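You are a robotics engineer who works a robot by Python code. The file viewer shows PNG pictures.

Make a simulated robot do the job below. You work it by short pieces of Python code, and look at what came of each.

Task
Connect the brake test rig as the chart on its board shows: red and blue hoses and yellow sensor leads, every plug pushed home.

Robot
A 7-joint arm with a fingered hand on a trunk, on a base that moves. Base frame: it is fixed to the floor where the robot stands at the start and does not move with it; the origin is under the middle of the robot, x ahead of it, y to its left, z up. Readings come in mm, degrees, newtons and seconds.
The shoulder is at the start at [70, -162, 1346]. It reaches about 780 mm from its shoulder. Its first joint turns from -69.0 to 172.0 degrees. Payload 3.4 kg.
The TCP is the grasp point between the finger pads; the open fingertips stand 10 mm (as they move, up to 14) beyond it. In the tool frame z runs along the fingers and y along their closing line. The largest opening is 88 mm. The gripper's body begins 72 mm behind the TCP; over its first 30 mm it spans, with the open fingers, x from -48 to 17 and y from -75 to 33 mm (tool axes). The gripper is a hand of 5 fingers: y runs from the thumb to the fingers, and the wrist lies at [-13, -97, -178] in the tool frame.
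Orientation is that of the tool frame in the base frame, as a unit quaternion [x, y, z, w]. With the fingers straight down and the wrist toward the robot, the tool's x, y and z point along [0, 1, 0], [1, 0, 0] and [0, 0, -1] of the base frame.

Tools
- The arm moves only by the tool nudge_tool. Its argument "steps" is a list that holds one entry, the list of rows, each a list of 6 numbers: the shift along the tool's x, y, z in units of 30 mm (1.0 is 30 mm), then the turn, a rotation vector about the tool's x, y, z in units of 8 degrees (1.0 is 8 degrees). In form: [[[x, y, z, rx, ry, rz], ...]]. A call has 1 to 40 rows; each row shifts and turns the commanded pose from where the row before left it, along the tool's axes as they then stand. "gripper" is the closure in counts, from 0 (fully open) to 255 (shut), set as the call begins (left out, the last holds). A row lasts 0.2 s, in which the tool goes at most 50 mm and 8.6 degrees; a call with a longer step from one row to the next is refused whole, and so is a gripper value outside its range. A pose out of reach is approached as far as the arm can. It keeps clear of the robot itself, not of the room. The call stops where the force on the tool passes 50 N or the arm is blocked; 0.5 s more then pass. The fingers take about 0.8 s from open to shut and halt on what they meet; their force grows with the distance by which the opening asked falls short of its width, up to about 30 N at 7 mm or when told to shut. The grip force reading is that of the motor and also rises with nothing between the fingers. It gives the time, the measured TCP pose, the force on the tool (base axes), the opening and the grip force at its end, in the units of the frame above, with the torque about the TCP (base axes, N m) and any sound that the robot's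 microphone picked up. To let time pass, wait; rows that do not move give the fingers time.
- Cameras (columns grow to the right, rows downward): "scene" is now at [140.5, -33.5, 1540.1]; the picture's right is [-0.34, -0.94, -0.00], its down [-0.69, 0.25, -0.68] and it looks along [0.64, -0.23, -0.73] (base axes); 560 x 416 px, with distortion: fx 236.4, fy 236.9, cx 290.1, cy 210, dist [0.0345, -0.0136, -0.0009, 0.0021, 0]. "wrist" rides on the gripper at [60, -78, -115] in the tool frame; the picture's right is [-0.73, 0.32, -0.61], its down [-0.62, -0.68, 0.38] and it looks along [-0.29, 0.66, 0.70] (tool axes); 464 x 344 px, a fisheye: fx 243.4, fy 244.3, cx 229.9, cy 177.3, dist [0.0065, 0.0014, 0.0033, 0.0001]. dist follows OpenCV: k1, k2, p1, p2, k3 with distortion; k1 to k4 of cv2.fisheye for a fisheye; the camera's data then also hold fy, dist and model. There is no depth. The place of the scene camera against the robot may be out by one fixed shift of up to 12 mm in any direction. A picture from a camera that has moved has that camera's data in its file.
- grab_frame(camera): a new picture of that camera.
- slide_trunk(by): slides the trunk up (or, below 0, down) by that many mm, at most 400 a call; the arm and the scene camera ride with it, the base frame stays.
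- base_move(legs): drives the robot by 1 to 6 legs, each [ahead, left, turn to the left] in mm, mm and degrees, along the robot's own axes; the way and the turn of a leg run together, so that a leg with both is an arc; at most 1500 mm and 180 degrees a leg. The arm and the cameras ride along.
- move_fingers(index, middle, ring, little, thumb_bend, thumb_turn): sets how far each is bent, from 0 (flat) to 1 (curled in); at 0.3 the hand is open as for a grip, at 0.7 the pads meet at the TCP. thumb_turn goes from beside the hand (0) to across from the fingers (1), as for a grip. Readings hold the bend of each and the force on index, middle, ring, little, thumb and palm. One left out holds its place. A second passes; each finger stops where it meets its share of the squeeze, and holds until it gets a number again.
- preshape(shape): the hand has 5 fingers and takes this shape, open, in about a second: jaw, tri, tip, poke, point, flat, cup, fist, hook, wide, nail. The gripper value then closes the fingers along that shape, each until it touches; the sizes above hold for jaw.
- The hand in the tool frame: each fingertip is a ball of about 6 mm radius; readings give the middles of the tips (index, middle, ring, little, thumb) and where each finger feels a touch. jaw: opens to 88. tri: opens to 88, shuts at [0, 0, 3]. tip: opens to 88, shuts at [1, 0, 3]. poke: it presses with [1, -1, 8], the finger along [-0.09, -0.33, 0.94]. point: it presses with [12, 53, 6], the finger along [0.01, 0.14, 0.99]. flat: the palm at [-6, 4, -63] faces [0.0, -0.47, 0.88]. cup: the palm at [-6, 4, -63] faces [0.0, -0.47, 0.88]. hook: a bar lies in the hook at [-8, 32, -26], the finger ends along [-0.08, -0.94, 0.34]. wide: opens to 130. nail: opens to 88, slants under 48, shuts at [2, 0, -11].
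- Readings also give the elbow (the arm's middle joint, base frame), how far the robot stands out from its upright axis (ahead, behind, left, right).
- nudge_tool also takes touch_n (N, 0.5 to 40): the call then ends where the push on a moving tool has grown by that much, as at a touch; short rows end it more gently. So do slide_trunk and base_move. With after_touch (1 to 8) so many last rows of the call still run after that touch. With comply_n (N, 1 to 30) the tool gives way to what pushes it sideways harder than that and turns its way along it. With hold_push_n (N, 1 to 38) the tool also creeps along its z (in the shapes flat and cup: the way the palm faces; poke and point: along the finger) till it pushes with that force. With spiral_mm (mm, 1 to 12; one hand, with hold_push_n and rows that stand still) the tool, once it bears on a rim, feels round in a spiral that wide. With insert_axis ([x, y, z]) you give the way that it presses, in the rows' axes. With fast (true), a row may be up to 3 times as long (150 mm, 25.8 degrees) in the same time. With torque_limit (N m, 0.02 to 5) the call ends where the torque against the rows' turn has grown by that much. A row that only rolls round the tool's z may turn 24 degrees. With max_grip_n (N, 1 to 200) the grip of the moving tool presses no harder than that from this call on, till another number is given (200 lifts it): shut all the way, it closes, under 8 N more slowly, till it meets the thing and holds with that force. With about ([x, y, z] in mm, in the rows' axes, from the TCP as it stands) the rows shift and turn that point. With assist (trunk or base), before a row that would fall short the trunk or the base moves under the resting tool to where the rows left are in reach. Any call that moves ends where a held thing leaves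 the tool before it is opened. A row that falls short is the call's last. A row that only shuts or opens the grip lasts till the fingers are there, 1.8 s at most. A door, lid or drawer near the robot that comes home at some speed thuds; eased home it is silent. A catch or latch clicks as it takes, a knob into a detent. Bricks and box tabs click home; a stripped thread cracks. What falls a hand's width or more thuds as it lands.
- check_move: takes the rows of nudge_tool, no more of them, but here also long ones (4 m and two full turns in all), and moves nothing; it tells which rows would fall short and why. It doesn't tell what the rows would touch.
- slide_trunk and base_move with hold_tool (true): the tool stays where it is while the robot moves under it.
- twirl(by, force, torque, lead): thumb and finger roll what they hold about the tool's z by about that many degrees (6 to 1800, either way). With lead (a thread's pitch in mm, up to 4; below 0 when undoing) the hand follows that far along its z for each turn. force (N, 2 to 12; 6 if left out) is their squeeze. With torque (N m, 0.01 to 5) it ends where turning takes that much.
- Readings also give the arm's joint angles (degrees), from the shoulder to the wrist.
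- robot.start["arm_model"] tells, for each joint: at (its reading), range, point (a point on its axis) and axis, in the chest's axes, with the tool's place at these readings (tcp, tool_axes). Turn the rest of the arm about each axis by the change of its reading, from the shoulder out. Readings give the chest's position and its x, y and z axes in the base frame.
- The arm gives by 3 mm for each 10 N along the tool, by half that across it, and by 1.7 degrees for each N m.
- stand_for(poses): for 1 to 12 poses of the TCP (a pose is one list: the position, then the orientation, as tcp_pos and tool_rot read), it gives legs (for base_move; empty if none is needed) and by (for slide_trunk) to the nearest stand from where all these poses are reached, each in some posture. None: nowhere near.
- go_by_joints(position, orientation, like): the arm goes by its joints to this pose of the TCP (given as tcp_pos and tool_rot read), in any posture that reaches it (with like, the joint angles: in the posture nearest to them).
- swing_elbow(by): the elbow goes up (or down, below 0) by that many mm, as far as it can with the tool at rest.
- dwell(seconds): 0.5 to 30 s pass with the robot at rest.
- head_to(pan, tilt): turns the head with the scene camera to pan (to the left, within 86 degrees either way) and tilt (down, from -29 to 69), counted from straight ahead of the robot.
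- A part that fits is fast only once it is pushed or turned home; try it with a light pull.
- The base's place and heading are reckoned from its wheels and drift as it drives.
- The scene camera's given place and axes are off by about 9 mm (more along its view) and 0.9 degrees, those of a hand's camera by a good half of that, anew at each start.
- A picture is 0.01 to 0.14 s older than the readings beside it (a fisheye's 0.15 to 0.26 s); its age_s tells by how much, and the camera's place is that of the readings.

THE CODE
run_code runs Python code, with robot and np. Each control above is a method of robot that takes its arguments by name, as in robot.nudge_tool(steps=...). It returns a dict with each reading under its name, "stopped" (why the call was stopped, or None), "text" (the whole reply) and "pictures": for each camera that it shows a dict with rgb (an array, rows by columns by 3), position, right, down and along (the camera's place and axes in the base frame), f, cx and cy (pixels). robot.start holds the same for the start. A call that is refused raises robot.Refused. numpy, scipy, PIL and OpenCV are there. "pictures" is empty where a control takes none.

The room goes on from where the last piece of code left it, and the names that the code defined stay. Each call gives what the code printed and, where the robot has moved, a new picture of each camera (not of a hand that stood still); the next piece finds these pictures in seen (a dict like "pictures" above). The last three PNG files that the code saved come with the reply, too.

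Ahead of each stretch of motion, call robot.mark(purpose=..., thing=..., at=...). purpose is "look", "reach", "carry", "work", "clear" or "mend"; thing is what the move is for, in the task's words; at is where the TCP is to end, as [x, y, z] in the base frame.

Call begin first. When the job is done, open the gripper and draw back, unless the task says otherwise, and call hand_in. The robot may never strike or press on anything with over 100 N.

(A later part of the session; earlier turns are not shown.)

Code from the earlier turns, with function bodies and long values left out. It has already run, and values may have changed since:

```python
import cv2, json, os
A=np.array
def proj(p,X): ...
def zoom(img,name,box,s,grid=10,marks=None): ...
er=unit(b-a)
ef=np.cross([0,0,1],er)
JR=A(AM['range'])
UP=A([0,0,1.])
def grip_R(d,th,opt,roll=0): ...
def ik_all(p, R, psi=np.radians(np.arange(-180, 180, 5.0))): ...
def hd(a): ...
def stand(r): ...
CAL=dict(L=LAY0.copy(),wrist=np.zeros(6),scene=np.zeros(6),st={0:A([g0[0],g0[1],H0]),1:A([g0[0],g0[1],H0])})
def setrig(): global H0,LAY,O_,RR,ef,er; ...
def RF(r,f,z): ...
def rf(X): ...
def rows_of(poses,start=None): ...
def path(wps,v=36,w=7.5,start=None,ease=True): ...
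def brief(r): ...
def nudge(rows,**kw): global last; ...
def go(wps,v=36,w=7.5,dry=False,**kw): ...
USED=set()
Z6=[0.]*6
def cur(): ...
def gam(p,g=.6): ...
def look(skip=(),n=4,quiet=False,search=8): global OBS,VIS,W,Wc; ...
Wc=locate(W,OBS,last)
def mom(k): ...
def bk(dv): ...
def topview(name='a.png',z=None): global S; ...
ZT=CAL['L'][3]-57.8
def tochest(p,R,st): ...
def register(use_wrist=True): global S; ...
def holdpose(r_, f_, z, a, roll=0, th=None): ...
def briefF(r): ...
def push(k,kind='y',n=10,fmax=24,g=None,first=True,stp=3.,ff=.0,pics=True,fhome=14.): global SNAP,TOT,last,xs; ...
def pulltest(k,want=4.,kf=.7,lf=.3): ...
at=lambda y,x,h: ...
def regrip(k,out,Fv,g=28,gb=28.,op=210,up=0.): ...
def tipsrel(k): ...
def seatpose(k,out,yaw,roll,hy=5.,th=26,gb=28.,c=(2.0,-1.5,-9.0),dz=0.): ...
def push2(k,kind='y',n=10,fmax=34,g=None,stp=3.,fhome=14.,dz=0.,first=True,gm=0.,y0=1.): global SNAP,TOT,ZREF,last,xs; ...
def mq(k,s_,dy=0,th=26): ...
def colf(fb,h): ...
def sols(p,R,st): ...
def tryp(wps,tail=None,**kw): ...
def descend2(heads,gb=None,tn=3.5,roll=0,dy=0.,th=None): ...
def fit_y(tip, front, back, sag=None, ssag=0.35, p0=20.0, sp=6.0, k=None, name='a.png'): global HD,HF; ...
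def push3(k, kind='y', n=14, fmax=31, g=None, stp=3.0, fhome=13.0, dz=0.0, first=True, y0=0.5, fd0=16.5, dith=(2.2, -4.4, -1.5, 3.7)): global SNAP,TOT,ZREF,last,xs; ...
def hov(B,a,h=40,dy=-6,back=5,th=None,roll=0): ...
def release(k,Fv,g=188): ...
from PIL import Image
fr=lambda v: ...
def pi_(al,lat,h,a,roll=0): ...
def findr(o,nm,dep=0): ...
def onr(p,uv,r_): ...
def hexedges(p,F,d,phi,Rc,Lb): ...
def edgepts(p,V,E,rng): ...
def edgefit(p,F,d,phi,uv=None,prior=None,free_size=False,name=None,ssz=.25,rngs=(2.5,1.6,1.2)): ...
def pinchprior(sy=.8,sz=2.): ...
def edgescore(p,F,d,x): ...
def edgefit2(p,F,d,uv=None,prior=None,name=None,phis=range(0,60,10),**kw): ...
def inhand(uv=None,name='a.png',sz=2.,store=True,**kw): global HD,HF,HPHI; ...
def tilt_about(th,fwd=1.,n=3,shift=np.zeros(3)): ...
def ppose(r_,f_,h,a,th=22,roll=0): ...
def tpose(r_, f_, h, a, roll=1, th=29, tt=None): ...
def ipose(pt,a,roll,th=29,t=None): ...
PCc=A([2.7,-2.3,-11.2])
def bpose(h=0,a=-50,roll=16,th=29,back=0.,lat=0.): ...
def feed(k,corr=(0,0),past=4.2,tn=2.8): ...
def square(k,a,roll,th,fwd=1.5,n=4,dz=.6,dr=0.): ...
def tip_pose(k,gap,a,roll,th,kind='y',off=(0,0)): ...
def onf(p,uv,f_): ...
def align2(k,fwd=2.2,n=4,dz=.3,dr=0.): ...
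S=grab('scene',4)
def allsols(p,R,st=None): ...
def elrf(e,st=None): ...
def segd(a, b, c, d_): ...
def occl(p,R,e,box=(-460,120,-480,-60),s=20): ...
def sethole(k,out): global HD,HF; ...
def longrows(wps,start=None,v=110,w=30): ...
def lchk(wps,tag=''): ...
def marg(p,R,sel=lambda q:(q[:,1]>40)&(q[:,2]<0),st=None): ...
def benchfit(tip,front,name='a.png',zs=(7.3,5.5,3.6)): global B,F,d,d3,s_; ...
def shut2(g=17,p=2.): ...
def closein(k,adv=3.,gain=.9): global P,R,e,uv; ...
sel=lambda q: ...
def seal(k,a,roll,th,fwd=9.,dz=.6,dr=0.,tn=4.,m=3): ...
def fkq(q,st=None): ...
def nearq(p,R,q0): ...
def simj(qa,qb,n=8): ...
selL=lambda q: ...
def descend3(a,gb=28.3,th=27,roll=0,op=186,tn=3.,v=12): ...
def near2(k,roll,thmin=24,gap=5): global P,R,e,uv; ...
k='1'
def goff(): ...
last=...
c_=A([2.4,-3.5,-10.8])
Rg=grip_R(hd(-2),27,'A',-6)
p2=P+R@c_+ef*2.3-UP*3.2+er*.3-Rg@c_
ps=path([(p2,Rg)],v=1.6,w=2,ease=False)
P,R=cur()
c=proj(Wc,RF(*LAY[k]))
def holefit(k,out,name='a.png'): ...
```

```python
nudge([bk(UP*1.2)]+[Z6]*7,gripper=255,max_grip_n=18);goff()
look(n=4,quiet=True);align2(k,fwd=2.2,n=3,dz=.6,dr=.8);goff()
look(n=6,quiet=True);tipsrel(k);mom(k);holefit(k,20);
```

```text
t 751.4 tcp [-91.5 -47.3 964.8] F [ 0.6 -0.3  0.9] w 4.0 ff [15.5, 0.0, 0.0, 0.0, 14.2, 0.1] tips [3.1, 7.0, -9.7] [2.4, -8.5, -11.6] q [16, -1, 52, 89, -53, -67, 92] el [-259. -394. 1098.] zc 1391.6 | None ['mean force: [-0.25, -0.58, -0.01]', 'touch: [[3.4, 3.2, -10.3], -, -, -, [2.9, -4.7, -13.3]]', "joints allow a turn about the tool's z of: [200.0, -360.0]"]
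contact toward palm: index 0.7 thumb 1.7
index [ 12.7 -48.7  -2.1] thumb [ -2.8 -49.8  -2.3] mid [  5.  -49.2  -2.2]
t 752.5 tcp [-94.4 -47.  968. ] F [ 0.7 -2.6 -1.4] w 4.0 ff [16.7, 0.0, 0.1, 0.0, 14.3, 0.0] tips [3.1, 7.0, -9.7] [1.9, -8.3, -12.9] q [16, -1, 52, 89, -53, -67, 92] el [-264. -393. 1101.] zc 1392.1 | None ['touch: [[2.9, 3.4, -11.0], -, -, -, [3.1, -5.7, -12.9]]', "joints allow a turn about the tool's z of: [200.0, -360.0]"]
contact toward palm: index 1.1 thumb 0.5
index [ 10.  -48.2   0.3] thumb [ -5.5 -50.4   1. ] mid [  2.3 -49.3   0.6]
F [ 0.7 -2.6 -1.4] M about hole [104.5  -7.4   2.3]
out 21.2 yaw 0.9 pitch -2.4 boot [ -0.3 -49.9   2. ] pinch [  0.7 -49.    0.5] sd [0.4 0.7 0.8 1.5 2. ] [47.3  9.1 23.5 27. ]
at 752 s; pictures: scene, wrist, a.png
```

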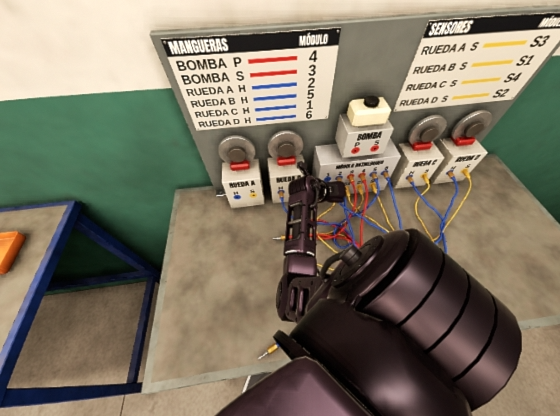

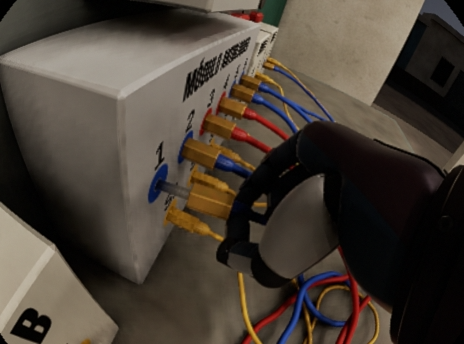

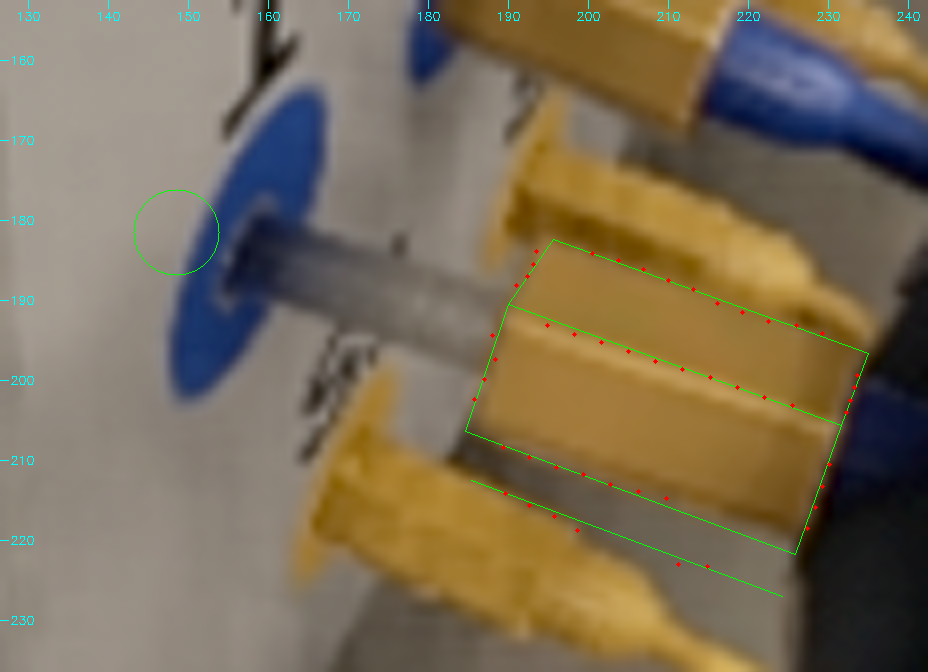

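```python
sethole(k,20.5);push(k,'h',n=9,g=18,stp=[4.5,5,5.5,5,4.5,4,3.5,3,3])
```

```text
F [ 0.7 -2.6 -1.4] M about hole [104.5  -7.4   2.3]
t 753.1 tcp [-93.8 -44.5 966.5] w 4.3 ff 17.1 15.8   | F [ 1.1 -7.3 -1.2] M about hole [ 61.4 -33.8 -57.1]
seat: out 18.5 yaw 8.2 lat 0.9 grip back 28.5 phi 100
t 753.8 tcp [-95.5 -39.2 965.5] w 4.3 ff 17.1 16.3   | F [ 0.  -6.8 -0.7] M about hole [  3.9   5.7 -72.1]
seat: out 15.0 yaw 3.7 lat 2.4 grip back 27.1 phi 101
t 754.5 tcp [-95.2 -37.9 966.5] w 4.5 ff 18.3 19.7   | F [ -0.4 -12.   -2.2] M about hole [  42.3   -0.9 -168. ]
seat: out 14.4 yaw 0.4 lat 3.6 grip back 26.2 phi 101
t 755.2 tcp [-98.1 -34.2 964.9] w 4.4 ff 18.2 19.3   | F [ -0.2 -15.9  -2.5] M about hole [  47.1  -10.5 -110.1]
seat: out 12.1 yaw -0.9 lat 3.1 grip back 24.7 phi 100
t 755.9 tcp [-98.8 -24.8 965. ] w 4.0 ff 17.3 17.8   | F [  1.  -11.1  -2. ] M about hole [ -5.   -7.5 -57.1]
seat: out 3.6 yaw 2.1 lat 1.7 grip back 24.7 phi 99
t 756.6 tcp [-97.6 -25.  963.5] w 3.8 ff 18.7 19.2  snap | F [  1.5 -13.9  -3.9] M about hole [ 19.8 -19.3 -71.5]
seat: out 3.2 yaw 1.8 lat 1.7 grip back 24.4 phi 41
t 757.3 tcp [-97.7 -24.7 963.3] w 4.0 ff 21.0 20.3   | F [  1.6 -18.9  -2.7] M about hole [ 15.9   8.  -53.5]
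seat: out 3.3 yaw 1.2 lat 1.7 grip back 24.0 phi 42
snap True commanded [-4.5 31.5 -2.5]
at 757 s; pictures: scene, wrist, a.png
```

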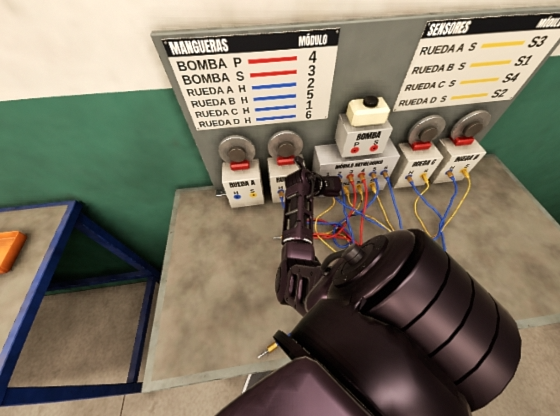

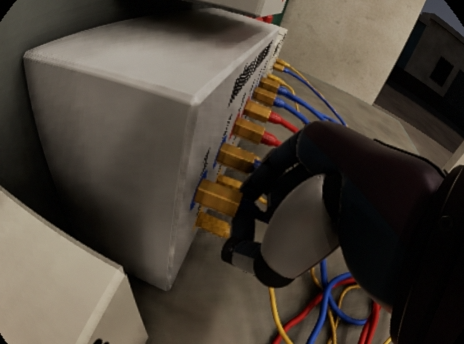

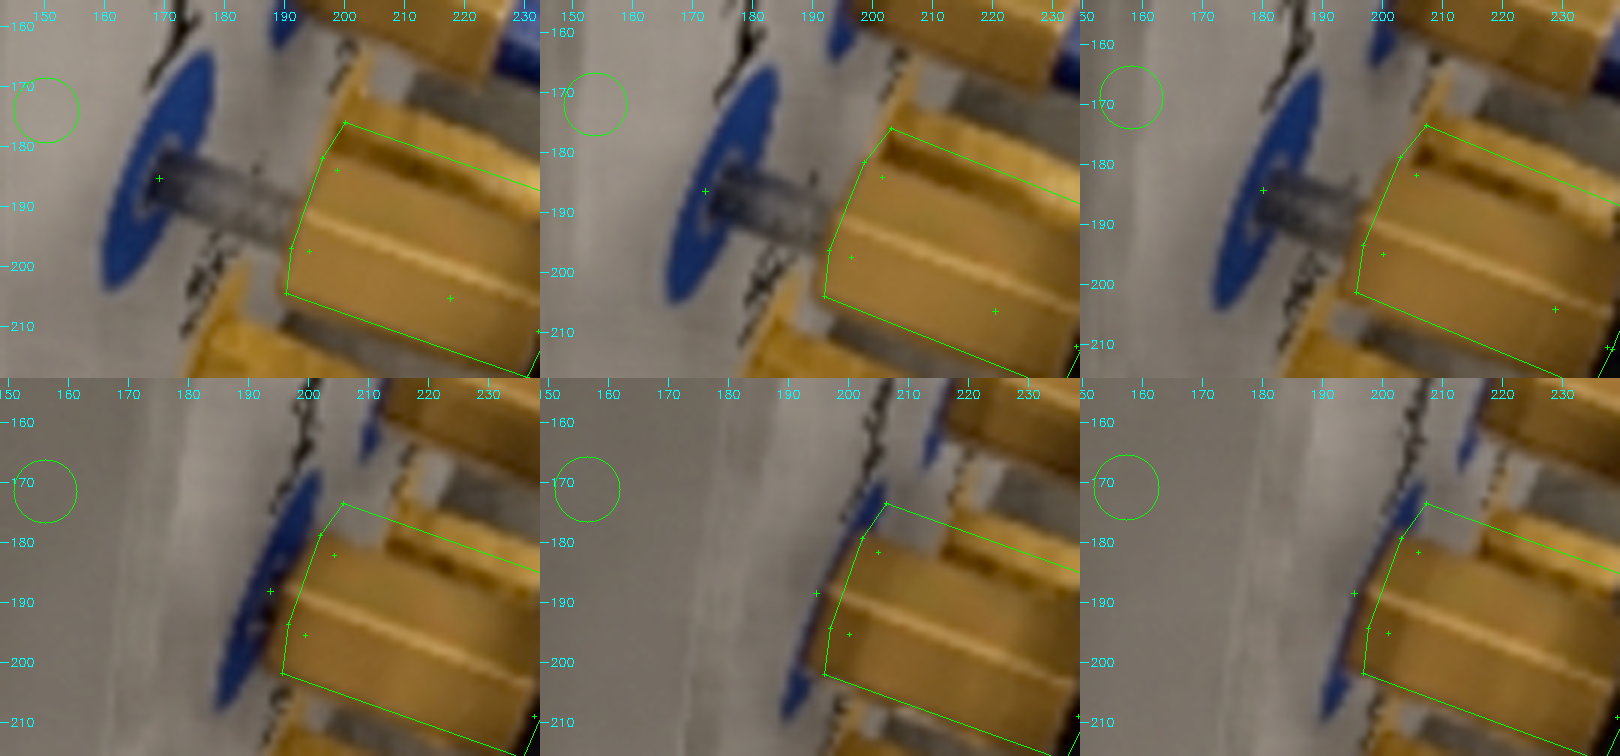

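```python
Fv=pulltest(k,4,.62);look(quiet=True);c=proj(Wc,RF(*LAY[k]));zoom(gam(Wc,.6)['rgb'],'b.png',(c[0]-35,c[1]-85,c[0]+105,c[1]+60),6,marks=[c])
```

```text
F [  1.6 -18.9  -2.7] M about hole [ 16.9   5.9 -38.2]
t 759.0 tcp [-98.6 -26.3 962.6] F [ 0.2  2.  -8.4] w 0.0 ff [15.7, 0.1, 0.1, 0.0, 10.6, 0.0] tips [3.3, 1.9, -9.6] [1.6, -4.9, -14.2] q [19, 1, 51, 84, -55, -66, 94] el [-263. -377. 1103.] zc 1391.0 | None ['mean force: [1.69, -0.97, -5.82]', 'touch: [[3.7, 1.7, -10.6], -, -, -, [3.2, -0.9, -11.4]]', "joints allow a turn about the tool's z of: [190.0, -360.0]"]
F [ 0.2  2.  -7.1] M about hole [138.5  10.2  -3.4]
at 759 s; pictures: scene, wrist, b.png
```

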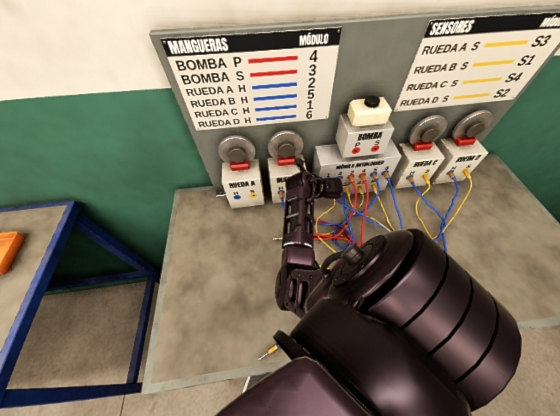

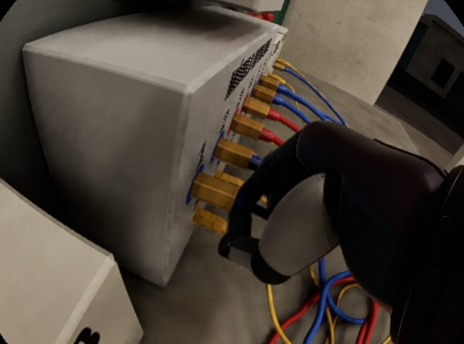

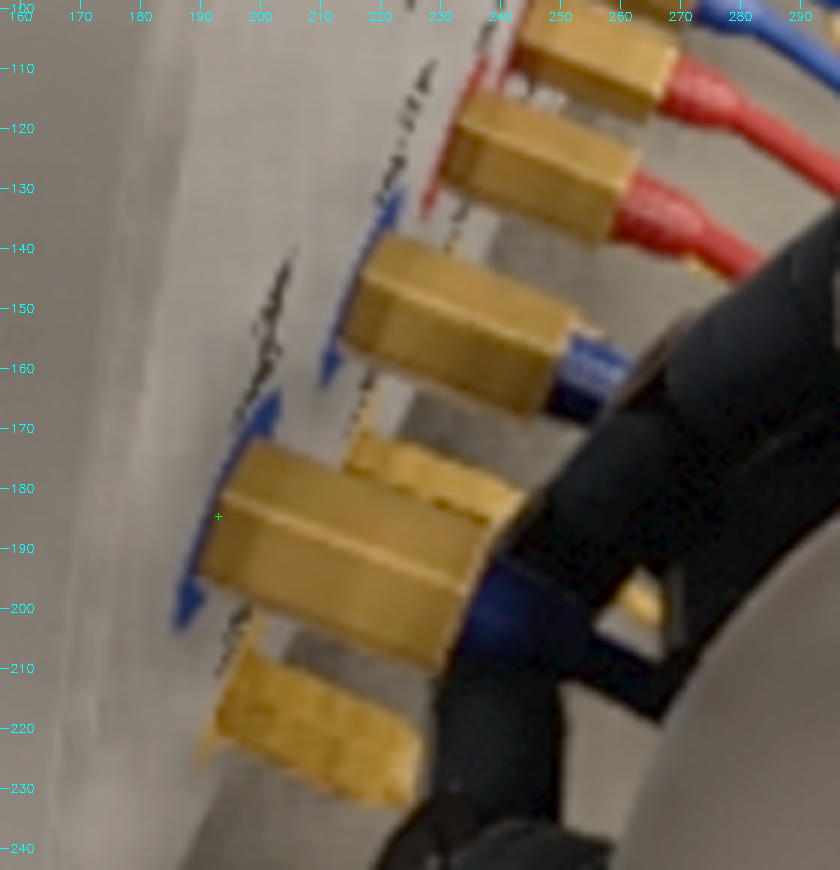

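```python
robot.mark(purpose='clear',thing='plug in 1',at=(cur()[0]+UP*30-ef*20).tolist())
nudge([bk(ef*.5),Z6,Z6],gripper=204);USED.add('1')
look(n=6,quiet=True);P,R=cur();tipsrel(k);c=proj(Wc,RF(*LAY[k]));zoom(gam(Wc,.6)['rgb'],'b.png',(c[0]-35,c[1]-85,c[0]+105,c[1]+70),6,marks=[c]);topview('a.png')
```

```text
t 761.7 tcp [-98.  -27.9 966.2] F [-0.5 -0.3  1. ] w 19.5 ff [0.1, 0.1, 0.0, 0.0, 0.0, 0.0] tips [2.6, 15.2, -11.4] [2.5, -16.1, -12.1] q [19, 1, 51, 84, -55, -67, 94] el [-261. -376. 1107.] zc 1392.2 | None ['mean force: [-0.43, 0.54, 0.98]', "joints allow a turn about the tool's z of: [190.0, -360.0]"]
index [ 14.  -30.7   0.7] thumb [-17.2 -30.3  -2.1] mid [ -1.6 -30.5  -0.7]
at 762 s; pictures: scene, wrist, b.png, a.png
```

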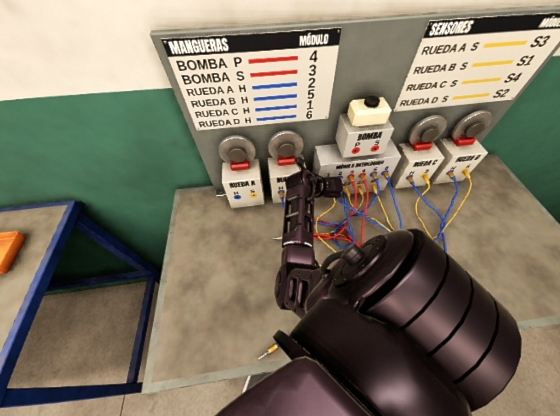

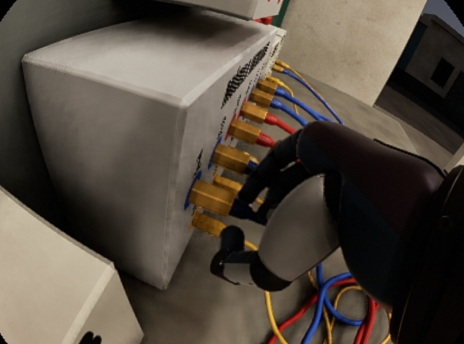

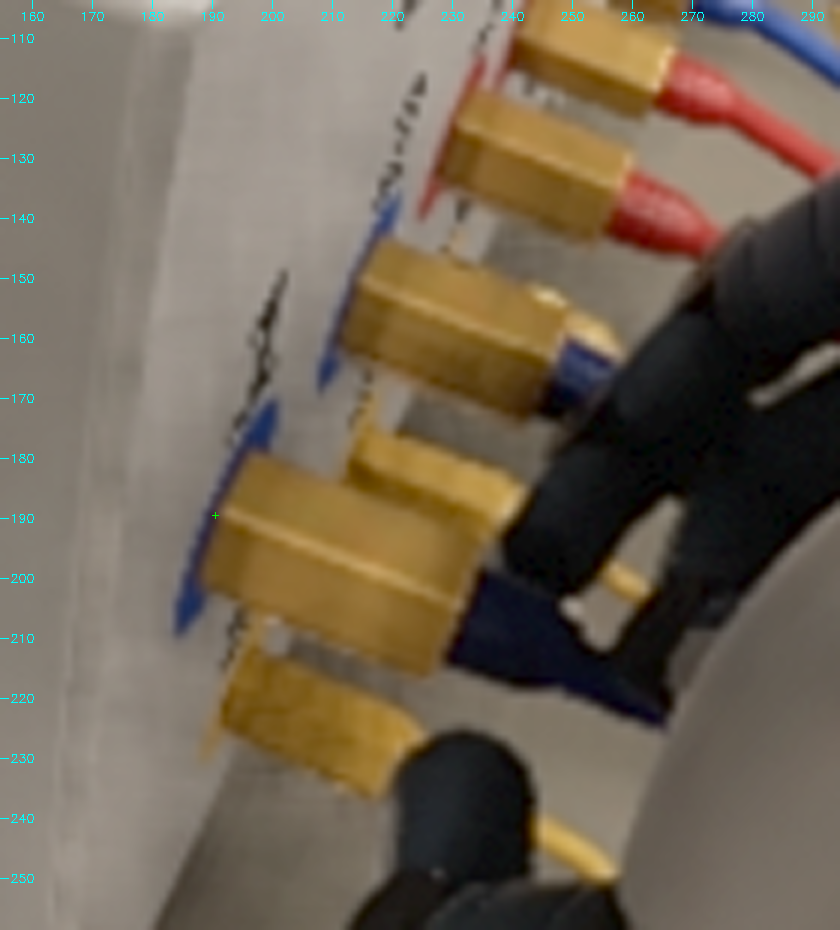

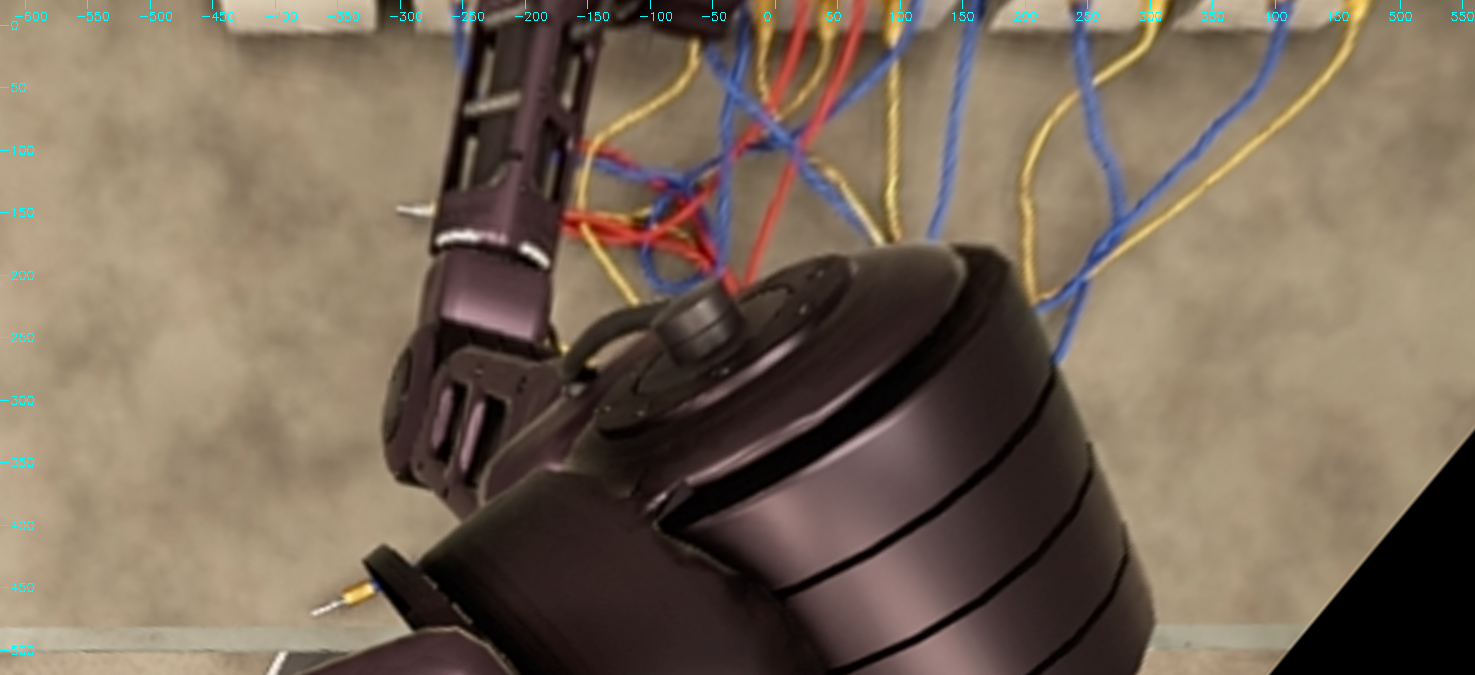

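```python
w1=(P-R[:,2]*22-ef*8,R);w2=holdpose(-120,-130,1025,12,-10,29)
Bb=RF(-321,-450,ZT+7);a=116
w4=hov(Bb,a,45,th=27,back=8);w5=hov(Bb,a,0,0,0,th=27)
print(allsols(*w5))
for mid in ([holdpose(-230,-280,985,60,-12,29)],[holdpose(-200,-280,985,70,-8,29)],[holdpose(-260,-250,985,55,-10,29)]):
    lchk([w1,w2]+mid+[w4,w5],'pick')
for pos,a_ in [((-350,-445,925),105),((-400,-370,950),75),((-440,-260,955),50),((-455,-150,950),30),((-408,-75,939),0),((-408,-20,939),0)]:
    print(pos,a_)
    for rl in(-15,0,15,30,45): print('   ',rl,allsols(*holdpose(*pos,a_,rl,28)))
```

```text
['out 30 [-8, 50, -83, 114, -54, -57, 136]', 'mid 13 [-52, 8, -7, 114, 15, -17, 20]', 'in 14 [-52, -12, 9, 114, 49, -30, -28]', 'outflip 30 [-8, 50, -83, 114, 126, 57, -44]']
pick 7 would fall short: row 4, 5, 6, 7 (row 4: the arm would meet the robot's body; short by 81.0 mm and 20.0 degrees; another posture of the arm reaches the last pose; with assist the robot looks for a place from which the rows are in reach)
pick 7 every row is in reach
pick 8 every row is in reach
(-350, -445, 925) 105
    -15 ['out 30 [-33, 34, -53, 114, -75, -56, 128]', 'mid 12 [-54, 5, -17, 114, -89, -16, 119]', 'in 9 [-57, -10, -4, 114, 113, -2, -92]', 'outflip 30 [-33, 34, -53, 114, 105, 56, -52]']
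    0 ['out 22 [-19, 44, -68, 122, -50, -64, 126]', 'mid 13 [-53, 7, -14, 122, -24, -26, 62]', 'in 11 [-55, -9, -3, 122, 10, -23, 17]', 'outflip 22 [-19, 44, -68, 122, 130, 64, -54]']
    15 ['out 17 [3, 50, -86, 127, -28, -67, 134]', 'mid 17 [-48, 7, -11, 127, 0, -45, 49]', 'in 16 [-50, -9, 0, 127, 12, -47, 23]', 'outflip 11 [9, 50, -94, 127, 152, 69, -41]']
    30 ['out 16 [34, 51, -115, 128, -10, -60, 152]', 'mid 16 [-42, 8, -7, 128, 14, -65, 48]', 'in 14 [-42, -9, 4, 128, 16, -70, 28]']
    45 ['out 19 [47, 52, -123, 124, 8, -43, 152]', 'outflip 13 [-25, 36, -28, 124, -150, 66, -100]']
(-400, -370, 950) 75
    -15 ['out 12 [-28, 12, -41, 114, -68, -71, 116]', 'mid 29 [-37, -1, -27, 114, -74, -54, 110]', 'in 23 [-40, -8, -21, 114, -76, -46, 107]', 'outflip 12 [-28, 12, -41, 114, 112, 71, -64]']
    0 ['out 16 [-30, 12, -34, 122, -47, -68, 107]', 'mid 21 [-34, 5, -27, 122, -48, -62, 100]', 'in 20 [-40, -10, -16, 122, -46, -48, 85]', 'outflip 16 [-30, 12, -34, 122, 133, 68, -73]']
    15 ['out 14 [-30, 12, -25, 127, -24, -70, 97]', 'mid 16 [-31, 8, -22, 127, -24, -68, 93]', 'in 16 [-36, -8, -10, 127, -22, -60, 73]', 'outflip 8 [-30, 12, -25, 127, 156, 70, -83]']
    30 ['out 9 [64, 37, -138, 128, 3, -73, -162]', 'mid 9 [-31, -6, -4, 128, -2, -74, 69]', 'in 9 [-31, -15, 2, 128, -2, -73, 59]']
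    45 ['out 18 [15, 54, -73, 125, 19, -58, 149]', 'outflip 6 [-16, 36, -30, 125, -157, 70, -65]']
(-440, -260, 955) 50
    -15 ['in 13 [-13, -13, -16, 99, -73, -71, 110]']
    0 ['mid 1 [-11, -3, -21, 108, -48, -80, 109]', 'in 13 [-14, -14, -11, 108, -54, -70, 100]']
    15 ['out 2 [78, 20, -144, 113, 32, -77, -143]', 'mid 1 [-11, -3, -13, 113, -30, -80, 103]', 'in 10 [-13, -14, -4, 113, -34, -73, 91]', 'outflip 2 [78, 20, -144, 113, -148, 77, 37]']
    30 ['out 17 [71, 38, -130, 116, 22, -67, -155]', 'in 4 [-10, -19, 8, 116, -16, -78, 80]', 'outflip 6 [77, 32, -140, 116, -157, 63, 35]']
    45 ['out 17 [9, 43, -46, 114, 24, -67, 151]', 'outflip 9 [23, 50, -66, 114, -155, 62, -16]']
(-455, -150, 950) 30
    -15 ['in 5 [13, -18, 2, 72, -77, -76, 120]']
    0 ['out 3 [77, 14, -140, 83, 56, -79, -157]', 'in 6 [10, -18, 6, 83, -61, -74, 111]', 'outflip 3 [77, 14, -140, 83, -124, 79, 23]']
    15 ['out 12 [78, 25, -134, 91, 47, -69, -154]', 'in 7 [10, -18, 11, 91, -44, -74, 103]', 'outflip 12 [78, 25, -134, 91, -133, 69, 26]']
    30 ['out 18 [75, 36, -128, 96, 40, -58, -154]', 'mid 0 [8, -7, 7, 96, -19, -80, 108]', 'in 6 [10, -17, 18, 96, -26, -76, 96]', 'outflip 22 [72, 37, -122, 96, -141, 60, 23]']
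    45 ['out 20 [73, 43, -126, 96, 34, -41, -151]', 'mid 1 [6, 4, 3, 96, 5, -80, 115]', 'in 2 [13, -19, 30, 96, -11, -79, 87]', 'outflip 19 [60, 48, -105, 96, -145, 48, 15]']
(-408, -75, 939) 0
    -15 []
    0 ['out 6 [73, 13, -141, 53, 82, -75, -165]', 'in 7 [35, -18, 37, 53, -81, -75, 135]', 'outflip 6 [73, 13, -141, 53, -98, 75, 15]']
    15 ['out 16 [74, 26, -130, 69, 67, -68, -155]', 'in 8 [28, -17, 31, 69, -59, -74, 127]', 'outflip 16 [74, 26, -130, 69, -113, 68, 25]']
    30 ['out 24 [72, 36, -122, 79, 55, -59, -147]', 'mid 2 [20, -7, 18, 79, -31, -79, 130]', 'in 10 [23, -15, 31, 79, -40, -73, 121]', 'outflip 24 [69, 38, -116, 79, -128, 62, 30]']
    45 ['out 30 [65, 45, -113, 85, 42, -49, -142]', 'mid 9 [18, -10, 29, 85, -18, -73, 121]', 'in 11 [21, -15, 37, 85, -22, -71, 114]', 'outflip 26 [69, 44, -120, 85, -137, 46, 42]']
(-408, -20, 939) 0
    -15 []
    0 ['mid 5 [48, -2, 19, 21, -64, -76, 150]']
    15 ['out 3 [75, 20, -140, 51, 82, -58, -169]', 'mid 15 [39, -10, 38, 51, -62, -69, 130]', 'in 16 [40, -12, 43, 51, -66, -67, 129]', 'outflip 21 [70, 24, -124, 51, -110, 65, 9]']
    30 ['out 13 [76, 30, -134, 63, 70, -47, -158]', 'mid 17 [34, -10, 38, 63, -42, -68, 121]', 'in 17 [35, -12, 42, 63, -45, -66, 119]', 'outflip 30 [66, 36, -111, 63, -123, 57, 16]']
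    45 ['out 21 [73, 40, -126, 70, 57, -36, -150]', 'mid 19 [31, -10, 43, 70, -24, -66, 112]', 'in 14 [74, -13, 128, 70, -60, -30, 63]', 'outflip 35 [63, 43, -107, 70, -128, 44, 22]']
at 762 s; pictures: scene, wrist
```

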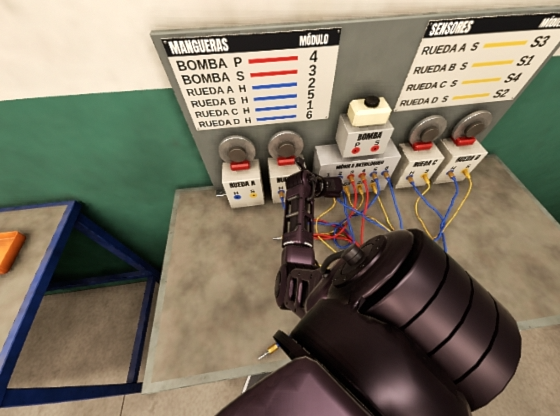

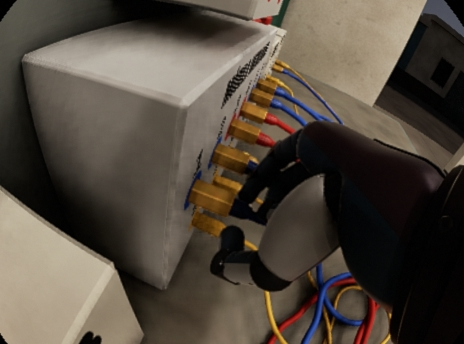

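```python
import itertools,time
selN=lambda q:(q[:,5]<0)&(q[:,2]>-95)&(q[:,2]<120)&(q[:,1]<80)
def mg(p,R,st,psi=np.radians(np.arange(-180,180,9.))):
    q,el=ik_all(*tochest(p,R,st),psi=psi)
    if not len(q): return -20
    s=selN(q)&(el[:,2]+st[3]>1030)&(el[:,2]<20)&((el[:,1]<-125)|(el[:,0]>290))
    if not s.any(): return -20
    lo=JR[:,0].copy();lo[3]=15;q=q[s];return (np.minimum(q-lo,JR[:,1]-q)*[1,1.3,1,1,1,1.4,1]).min(1).max()
G={'B1b':[[((-321,-450,888),116,0)]],'cA':[[((-400,-370,950),75,rl) for rl in(-12,0,12)],[((-440,-250,955),48,rl) for rl in(-12,0,15)],[((-450,-150,950),25,rl) for rl in(-10,5,20)]],
   'AH':[[((-408,-75,939),0,rl) for rl in(0,15,30)],[((-408,-20,939),0,rl) for rl in(0,15,30)]],
   'AS':[[((-353,-60,939),0,rl) for rl in(15,30)],[((-353,-20,939),0,rl) for rl in(15,30)]],
   'Y2b':[[((12,-347,888),-122,0)]],'R1b':[[((-250,-152,888),92,0)]],'P':[[((-29,-75,1093),0,rl) for rl in(-10,0,15)],[((-29,-20,1093),0,rl) for rl in(-10,0,15)]],
   'S':[[((29,-75,1093),0,rl) for rl in(0,15)],[((29,-20,1093),0,rl) for rl in(0,15)]]}
GP={k_:[[holdpose(*p_,a_,rl,27) for p_,a_,rl in alt] for alt in v] for k_,v in G.items()}
def score(st,keys): return {k_:int(min(max(mg(p_,R_,st) for p_,R_ in alt) for alt in GP[k_])) for k_ in keys}
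t0=time.time();print(score(stand(last),G),time.time()-t0)
res=[]
for r_,f_,h_,z_ in itertools.product((-305,),(-615,-660,-710),(40,55,70,85,100),(1320,1390,1445)):
    res.append(((r_,f_,h_,z_),score((r_,f_,h_,z_),G)))
for key in(('B1b','cA','AH'),('B1b','cA','AH','AS','Y2b'),tuple(G),('R1b','P','S')):
    print(key)
    for st_,sc in sorted(res,key=lambda a:-min(a[1][k_] for k_ in key))[:5]: print('  ',st_,sc)
print(time.time()-t0)
```

```text
{'B1b': 30, 'cA': -20, 'AH': 10, 'AS': 9, 'Y2b': 37, 'R1b': 45, 'P': 32, 'S': 35} 0.03371882438659668
('B1b', 'cA', 'AH')
   (-305, -660, 55, 1445) {'B1b': 22, 'cA': 15, 'AH': 22, 'AS': 25, 'Y2b': 20, 'R1b': 43, 'P': 44, 'S': 35}
   (-305, -710, 55, 1445) {'B1b': 21, 'cA': 21, 'AH': 15, 'AS': 27, 'Y2b': -20, 'R1b': 46, 'P': 47, 'S': 40}
   (-305, -710, 70, 1445) {'B1b': 14, 'cA': 23, 'AH': 27, 'AS': 33, 'Y2b': -20, 'R1b': 41, 'P': 38, 'S': 29}
   (-305, -660, 40, 1445) {'B1b': 36, 'cA': 12, 'AH': 20, 'AS': 23, 'Y2b': 24, 'R1b': 51, 'P': 35, 'S': 44}
   (-305, -615, 70, 1445) {'B1b': 11, 'cA': 12, 'AH': 34, 'AS': 35, 'Y2b': 17, 'R1b': 32, 'P': 35, 'S': 18}
('B1b', 'cA', 'AH', 'AS', 'Y2b')
   (-305, -660, 55, 1445) {'B1b': 22, 'cA': 15, 'AH': 22, 'AS': 25, 'Y2b': 20, 'R1b': 43, 'P': 44, 'S': 35}
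   (-305, -660, 40, 1445) {'B1b': 36, 'cA': 12, 'AH': 20, 'AS': 23, 'Y2b': 24, 'R1b': 51, 'P': 35, 'S': 44}
   (-305, -615, 70, 1445) {'B1b': 11, 'cA': 12, 'AH': 34, 'AS': 35, 'Y2b': 17, 'R1b': 32, 'P': 35, 'S': 18}
   (-305, -710, 55, 1390) {'B1b': 23, 'cA': 10, 'AH': 26, 'AS': 31, 'Y2b': 18, 'R1b': 48, 'P': 45, 'S': 39}
   (-305, -615, 55, 1445) {'B1b': 22, 'cA': 9, 'AH': 24, 'AS': 24, 'Y2b': 28, 'R1b': 36, 'P': 35, 'S': 29}
('B1b', 'cA', 'AH', 'AS', 'Y2b', 'R1b', 'P', 'S')
   (-305, -660, 55, 1445) {'B1b': 22, 'cA': 15, 'AH': 22, 'AS': 25, 'Y2b': 20, 'R1b': 43, 'P': 44, 'S': 35}
   (-305, -660, 40, 1445) {'B1b': 36, 'cA': 12, 'AH': 20, 'AS': 23, 'Y2b': 24, 'R1b': 51, 'P': 35, 'S': 44}
   (-305, -615, 70, 1445) {'B1b': 11, 'cA': 12, 'AH': 34, 'AS': 35, 'Y2b': 17, 'R1b': 32, 'P': 35, 'S': 18}
   (-305, -710, 55, 1390) {'B1b': 23, 'cA': 10, 'AH': 26, 'AS': 31, 'Y2b': 18, 'R1b': 48, 'P': 45, 'S': 39}
   (-305, -615, 55, 1445) {'B1b': 22, 'cA': 9, 'AH': 24, 'AS': 24, 'Y2b': 28, 'R1b': 36, 'P': 35, 'S': 29}
('R1b', 'P', 'S')
   (-305, -710, 40, 1320) {'B1b': 14, 'cA': -20, 'AH': 9, 'AS': 12, 'Y2b': 6, 'R1b': 48, 'P': 42, 'S': 48}
   (-305, -710, 40, 1390) {'B1b': 31, 'cA': 6, 'AH': 19, 'AS': 22, 'Y2b': 15, 'R1b': 55, 'P': 41, 'S': 46}
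   (-305, -710, 40, 1445) {'B1b': 37, 'cA': 21, 'AH': -20, 'AS': -20, 'Y2b': -20, 'R1b': 45, 'P': 40, 'S': 47}
   (-305, -710, 55, 1320) {'B1b': 15, 'cA': -20, 'AH': 22, 'AS': 30, 'Y2b': -20, 'R1b': 40, 'P': 43, 'S': 43}
   (-305, -710, 55, 1445) {'B1b': 21, 'cA': 21, 'AH': 15, 'AS': 27, 'Y2b': -20, 'R1b': 46, 'P': 47, 'S': 40}
1.5057694911956787
at 762 s; pictures: none, as the robot has not moved
```

```python
G['cY']=[[((-80,-330,950),-110,rl) for rl in(-10,5,20)],[((-250,-250,960),-60,rl) for rl in(0,15,30)]]
G['R2b']=[[((-140,-280,888),120,0)]]
GP={k_:[[holdpose(*p_,a_,rl,27) for p_,a_,rl in alt] for alt in v] for k_,v in G.items()}
grp=[('B1b','cA','AH'),('R1b','P'),('R2b','S'),('Y2b','AS')]
res=[]
for r_,f_,h_ in itertools.product((-300,),(-650,-670,-690,-710),(48,54,60,66,72)):
    sc={z_:score((r_,f_,h_,z_),G) for z_ in(1370,1400,1425,1448)}
    best=[max((min(sc[z_][k_] for k_ in g),z_) for z_ in sc) for g in grp];res.append((min(b[0] for b in best),(r_,f_,h_),best))
for x_ in sorted(res,reverse=True)[:8]: print(x_)
print(score((-300,-680,58,1440),G),score((-300,-680,58,1400),G))
```

```text
(19, (-300, -690, 60), [(19, 1448), (43, 1448), (35, 1448), (20, 1400)])
(19, (-300, -690, 54), [(19, 1448), (47, 1448), (36, 1448), (25, 1370)])
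(19, (-300, -710, 60), [(19, 1425), (45, 1425), (35, 1448), (21, 1370)])
(18, (-300, -670, 60), [(18, 1448), (42, 1448), (33, 1448), (21, 1400)])
(17, (-300, -690, 48), [(17, 1448), (45, 1425), (38, 1448), (22, 1425)])
(17, (-300, -710, 54), [(17, 1425), (49, 1425), (40, 1448), (23, 1370)])
(16, (-300, -670, 54), [(16, 1448), (43, 1448), (32, 1448), (25, 1400)])
(15, (-300, -670, 66), [(15, 1425), (38, 1448), (27, 1448), (17, 1400)])
{'B1b': 21, 'cA': 17, 'AH': 27, 'AS': 30, 'Y2b': 15, 'R1b': 45, 'P': 44, 'S': 35, 'cY': 17, 'R2b': 34} {'B1b': 22, 'cA': 7, 'AH': 23, 'AS': 28, 'Y2b': 22, 'R1b': 42, 'P': 42, 'S': 35, 'cY': 15, 'R2b': 27}
at 762 s; pictures: none, as the robot has not moved
```

```python
w2=holdpose(-125,-170,1020,25,-10,29)
if tryp([w1,w2]):
    robot.mark(purpose='clear',thing='plug in 1',at=w2[0].tolist());go([w1,w2],gripper=192)
    robot.mark(purpose='reach',thing='last blue hose plug',at=w4[0].tolist())
    last=robot.base_move(legs=[[-22,45,17.3]]);brief(last);print(np.round(stand(last),1))
    last=robot.slide_trunk(by=52);brief(last);print(np.round(stand(last),1),last['trunk travel left (down, up)'])
    SID=4;CAL['st'][4]=CAL['st'][3].copy();setrig();register();topview('a.png')
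```

```text
6 every row is in reach
t 763.8 tcp [-124.2 -166.  1007.3] F [ 0.  -0.6  0. ] w 22.1 ff [0.1, 0.0, 0.0, 0.0, 0.0, 0.0] tips [1.9, 17.5, -11.1] [2.0, -16.4, -11.7] q [-23, -3, 31, 127, -31, -69, 88] el [-145. -563. 1099.] zc 1392.2 | None ["joints allow a turn about the tool's z of: [20.0, 0.0]"]
t 765.6 tcp [-287.8 -187.8 1008. ] F [-0.1 -0.3 -0.3] w 22.1 ff [0.1, 0.0, 0.1, 0.0, 0.0, 0.0] tips [1.9, 17.5, -11.1] [2.0, -16.4, -11.7] q [-23, -3, 31, 127, -31, -69, 88] el [-187. -568. 1100.] zc 1392.6 | None []
[-299.3 -688.4   57.  1392.6]
t 766.8 tcp [-287.3 -186.7 1059.8] F [1.  0.8 0.5] w 22.1 ff [0.0, 0.0, 0.1, 0.1, 0.0, 0.0] tips [1.9, 17.5, -11.1] [2.0, -16.4, -11.7] q [-23, -3, 31, 126, -31, -69, 88] el [-187. -570. 1153.] zc 1445.7 | None []
[-298.4 -688.9   57.1 1445.7] [-931.0, 9.0]
scene ['AH', 'AS', 'P', 'S'] [885.95, -279.52, -21.39]
vis [-287.  -188.1 1060.5] cam [-357.3 -256.9 1171.5] {'AH': [0.1, -0.1], 'AS': [0.0, 0.0], 'P': [-0.0, -0.0], 'S': [-0.1, 0.0]} []
chi 0.89 L [379.71, 229.94, 27.55, 940.39, 39.55, 979.82, 49.93, 920.09, 29.31, 1094.54, -0.4]
wrist [-0.76, 2.11, 1.72, 0.09, -0.14, -0.05] [0.21, 0.27, 0.35, 0.02, 0.03, 0.03]
scene [9.96, -6.46, -0.47, -0.57, -0.17, -0.01] [0.61, 1.14, 0.63, 0.08, 0.05, 0.05]
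st [887.77, -280.62, -21.39] [0.95, 0.81, 0.13]
vis [-286.5 -188.  1060.1] cam [-357.2 -257.1 1172.2] {'AH': [0.0, -0.1], 'AS': [-0.0, 0.0], 'P': [0.0, -0.0], 'S': [-0.1, -0.0]} []
stand [-299.  -689.8   56.9 1445.7]
at 767 s; pictures: scene, wrist, a.png
```

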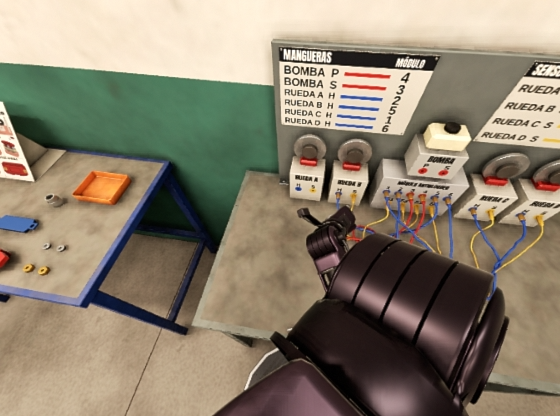

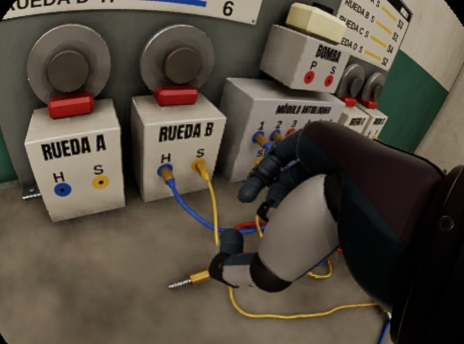

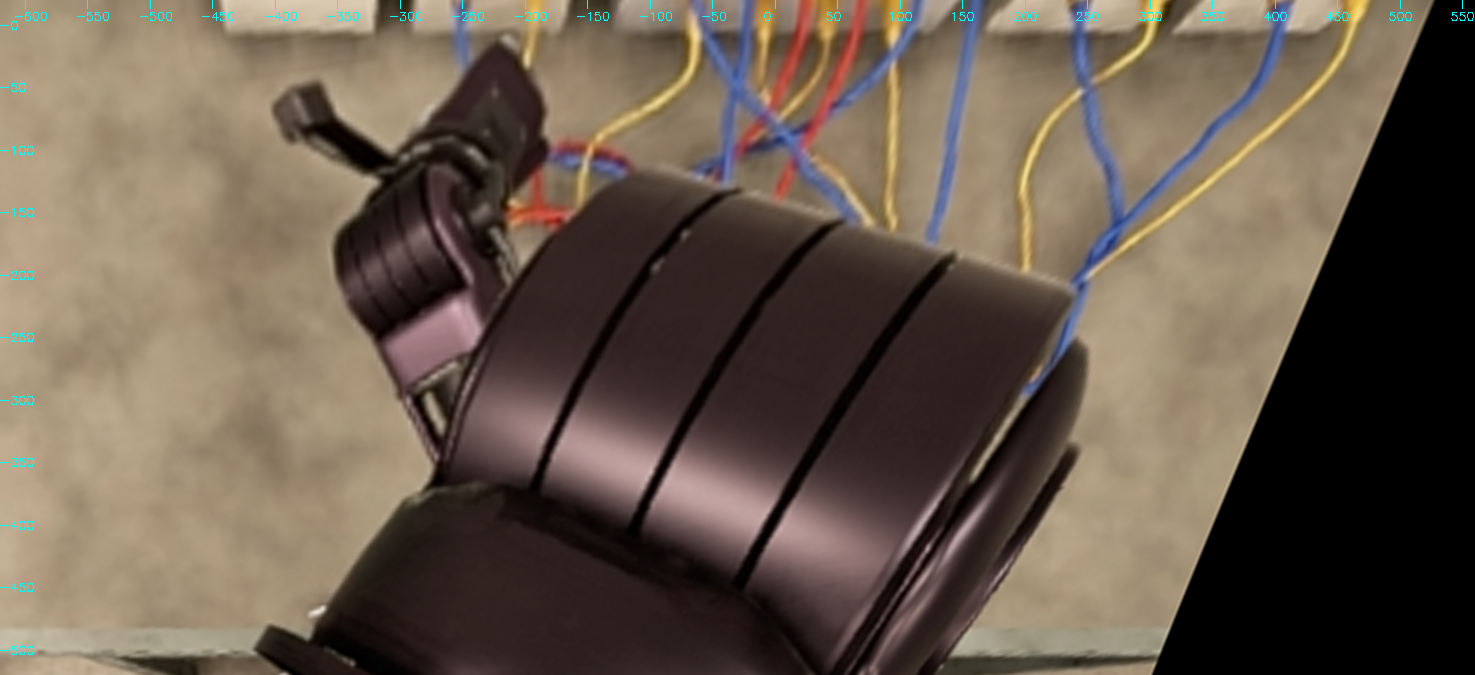

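```python
P,R=cur();Bb=RF(-321,-450,ZT+7);a=116
w4=hov(Bb,a,42,th=27,back=8);w5=hov(Bb,a,0,0,0,th=27)
mid=[holdpose(-310,-330,990,80,-10,28)]
for nm,car in [('a',[holdpose(-345,-448,922,106,-6,28),holdpose(-400,-375,950,78,-12,29),holdpose(-445,-255,958,50,-10,29),holdpose(-452,-150,955,26,2,29),holdpose(-408,-75,940,0,15,27),holdpose(-408,-20,940,0,15,28)]),
               ('b',[holdpose(-345,-448,922,106,0,28),holdpose(-400,-375,950,78,-6,29),holdpose(-445,-255,958,50,0,29),holdpose(-452,-150,955,26,10,29),holdpose(-408,-75,940,0,25,27),holdpose(-408,-20,940,0,25,28)])]:
    lchk(mid+[w4,w5]+car,nm)
for c_ in car: print(allsols(*c_))
```

```text
a 12 would fall short: row 7 (row 7: the arm would meet the robot's body; short by 12.0 mm and 4.0 degrees; another posture of the arm reaches the last pose; with assist the robot looks for a place from which the rows are in reach)
b 12 every row is in reach
['out 26 [-40, 39, -40, 108, -61, -48, 144]', 'mid 14 [-52, -6, 10, 108, 24, -11, 19]', 'in 14 [-51, -10, 14, 108, 39, -13, 2]', 'outflip 33 [-33, 45, -51, 108, 121, 56, -30]']
['out 28 [-37, 14, -17, 111, -55, -56, 125]', 'mid 26 [-39, 6, -10, 111, -55, -48, 119]', 'in 21 [-40, -9, 3, 111, -53, -34, 103]', 'outflip 28 [-37, 14, -17, 111, 125, 56, -55]']
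['out 9 [-14, 9, -5, 101, -38, -74, 122]', 'mid 23 [-14, -6, 9, 101, -44, -63, 108]', 'in 20 [-13, -9, 12, 101, -45, -60, 105]', 'outflip 9 [-14, 9, -5, 101, 142, 74, -58]']
['out 17 [64, 45, -126, 82, 42, -67, -154]', 'mid 20 [12, -10, 35, 82, -46, -64, 108]', 'in 16 [14, -12, 39, 82, -48, -61, 106]', 'outflip 18 [64, 45, -126, 82, -138, 67, 26]']
['out 17 [22, 5, 42, 64, -33, -67, 127]', 'mid 30 [57, -3, 114, 64, -80, -31, 96]', 'outflip 37 [55, 51, -110, 64, -123, 51, 21]']
['out 26 [30, 17, 35, 41, -29, -61, 134]', 'outflip 26 [57, 44, -117, 41, -105, 43, 4]']
at 767 s; pictures: scene, wrist
```

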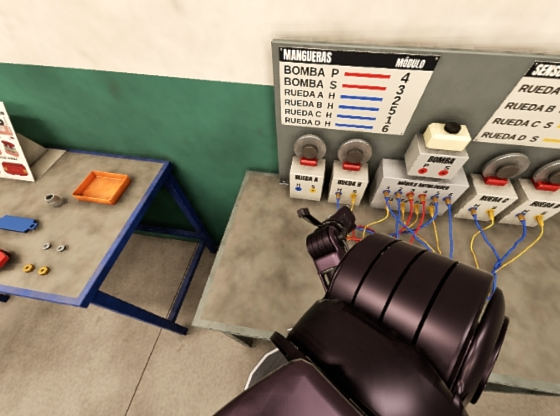

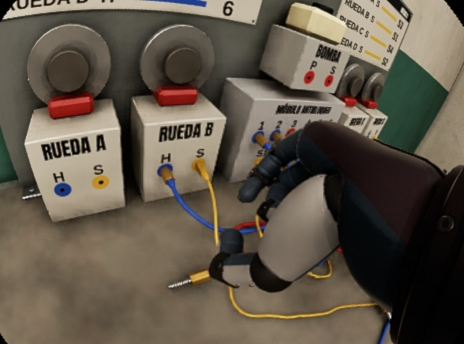

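```python
topview('a.png');Image.fromarray(cv2.resize(S['rgb'],None,fx=2,fy=2,interpolation=cv2.INTER_CUBIC)).save('b.png')
print(last['text'][:1500])
```

```text
time_s: 766.8
tcp_pos: [817.5, 54.4, 1059.8]
tool_rot: [0.945, 0.194, 0.262, 0.036]
ft_force: [0.4, -1.2, 0.5]
wrist_torque: [0.03, -0.05, -0.03]
width: 22.1
grasp_force: 0.0
shape: nail
bend: [0.71, 0.93, 0.95, 0.96, 0.5, 1.0]
finger forces: [0.0, 0.0, 0.1, 0.1, 0.0, 0.0]
fingertips: [[1.9, 17.5, -11.1], [-6.8, -3.0, -40.2], [-21.7, -5.7, -46.8], [-29.6, -6.8, -52.0], [2.0, -16.4, -11.7]]
joint angles: [-23.2, -2.6, 31.0, 126.5, -31.1, -68.7, 87.7]
elbow: [423.7, 102.2, 1153.1]
trunk travel left (down, up): [-931.0, 9.0]
robot x, y, heading: [354.6, 247.6, 35.6]
stands out: [299.0, 261.0, 261.0, 471.0]
chest position: [354.5, 249.4, 1445.7]
chest axes: [[0.8144, 0.5803, 0.0005], [-0.5803, 0.8144, 0.0015], [0.0004, -0.0015, 1.0]]
head pan, tilt: [-48.0, 55.0]
at 767 s; pictures: a.png, b.png
```

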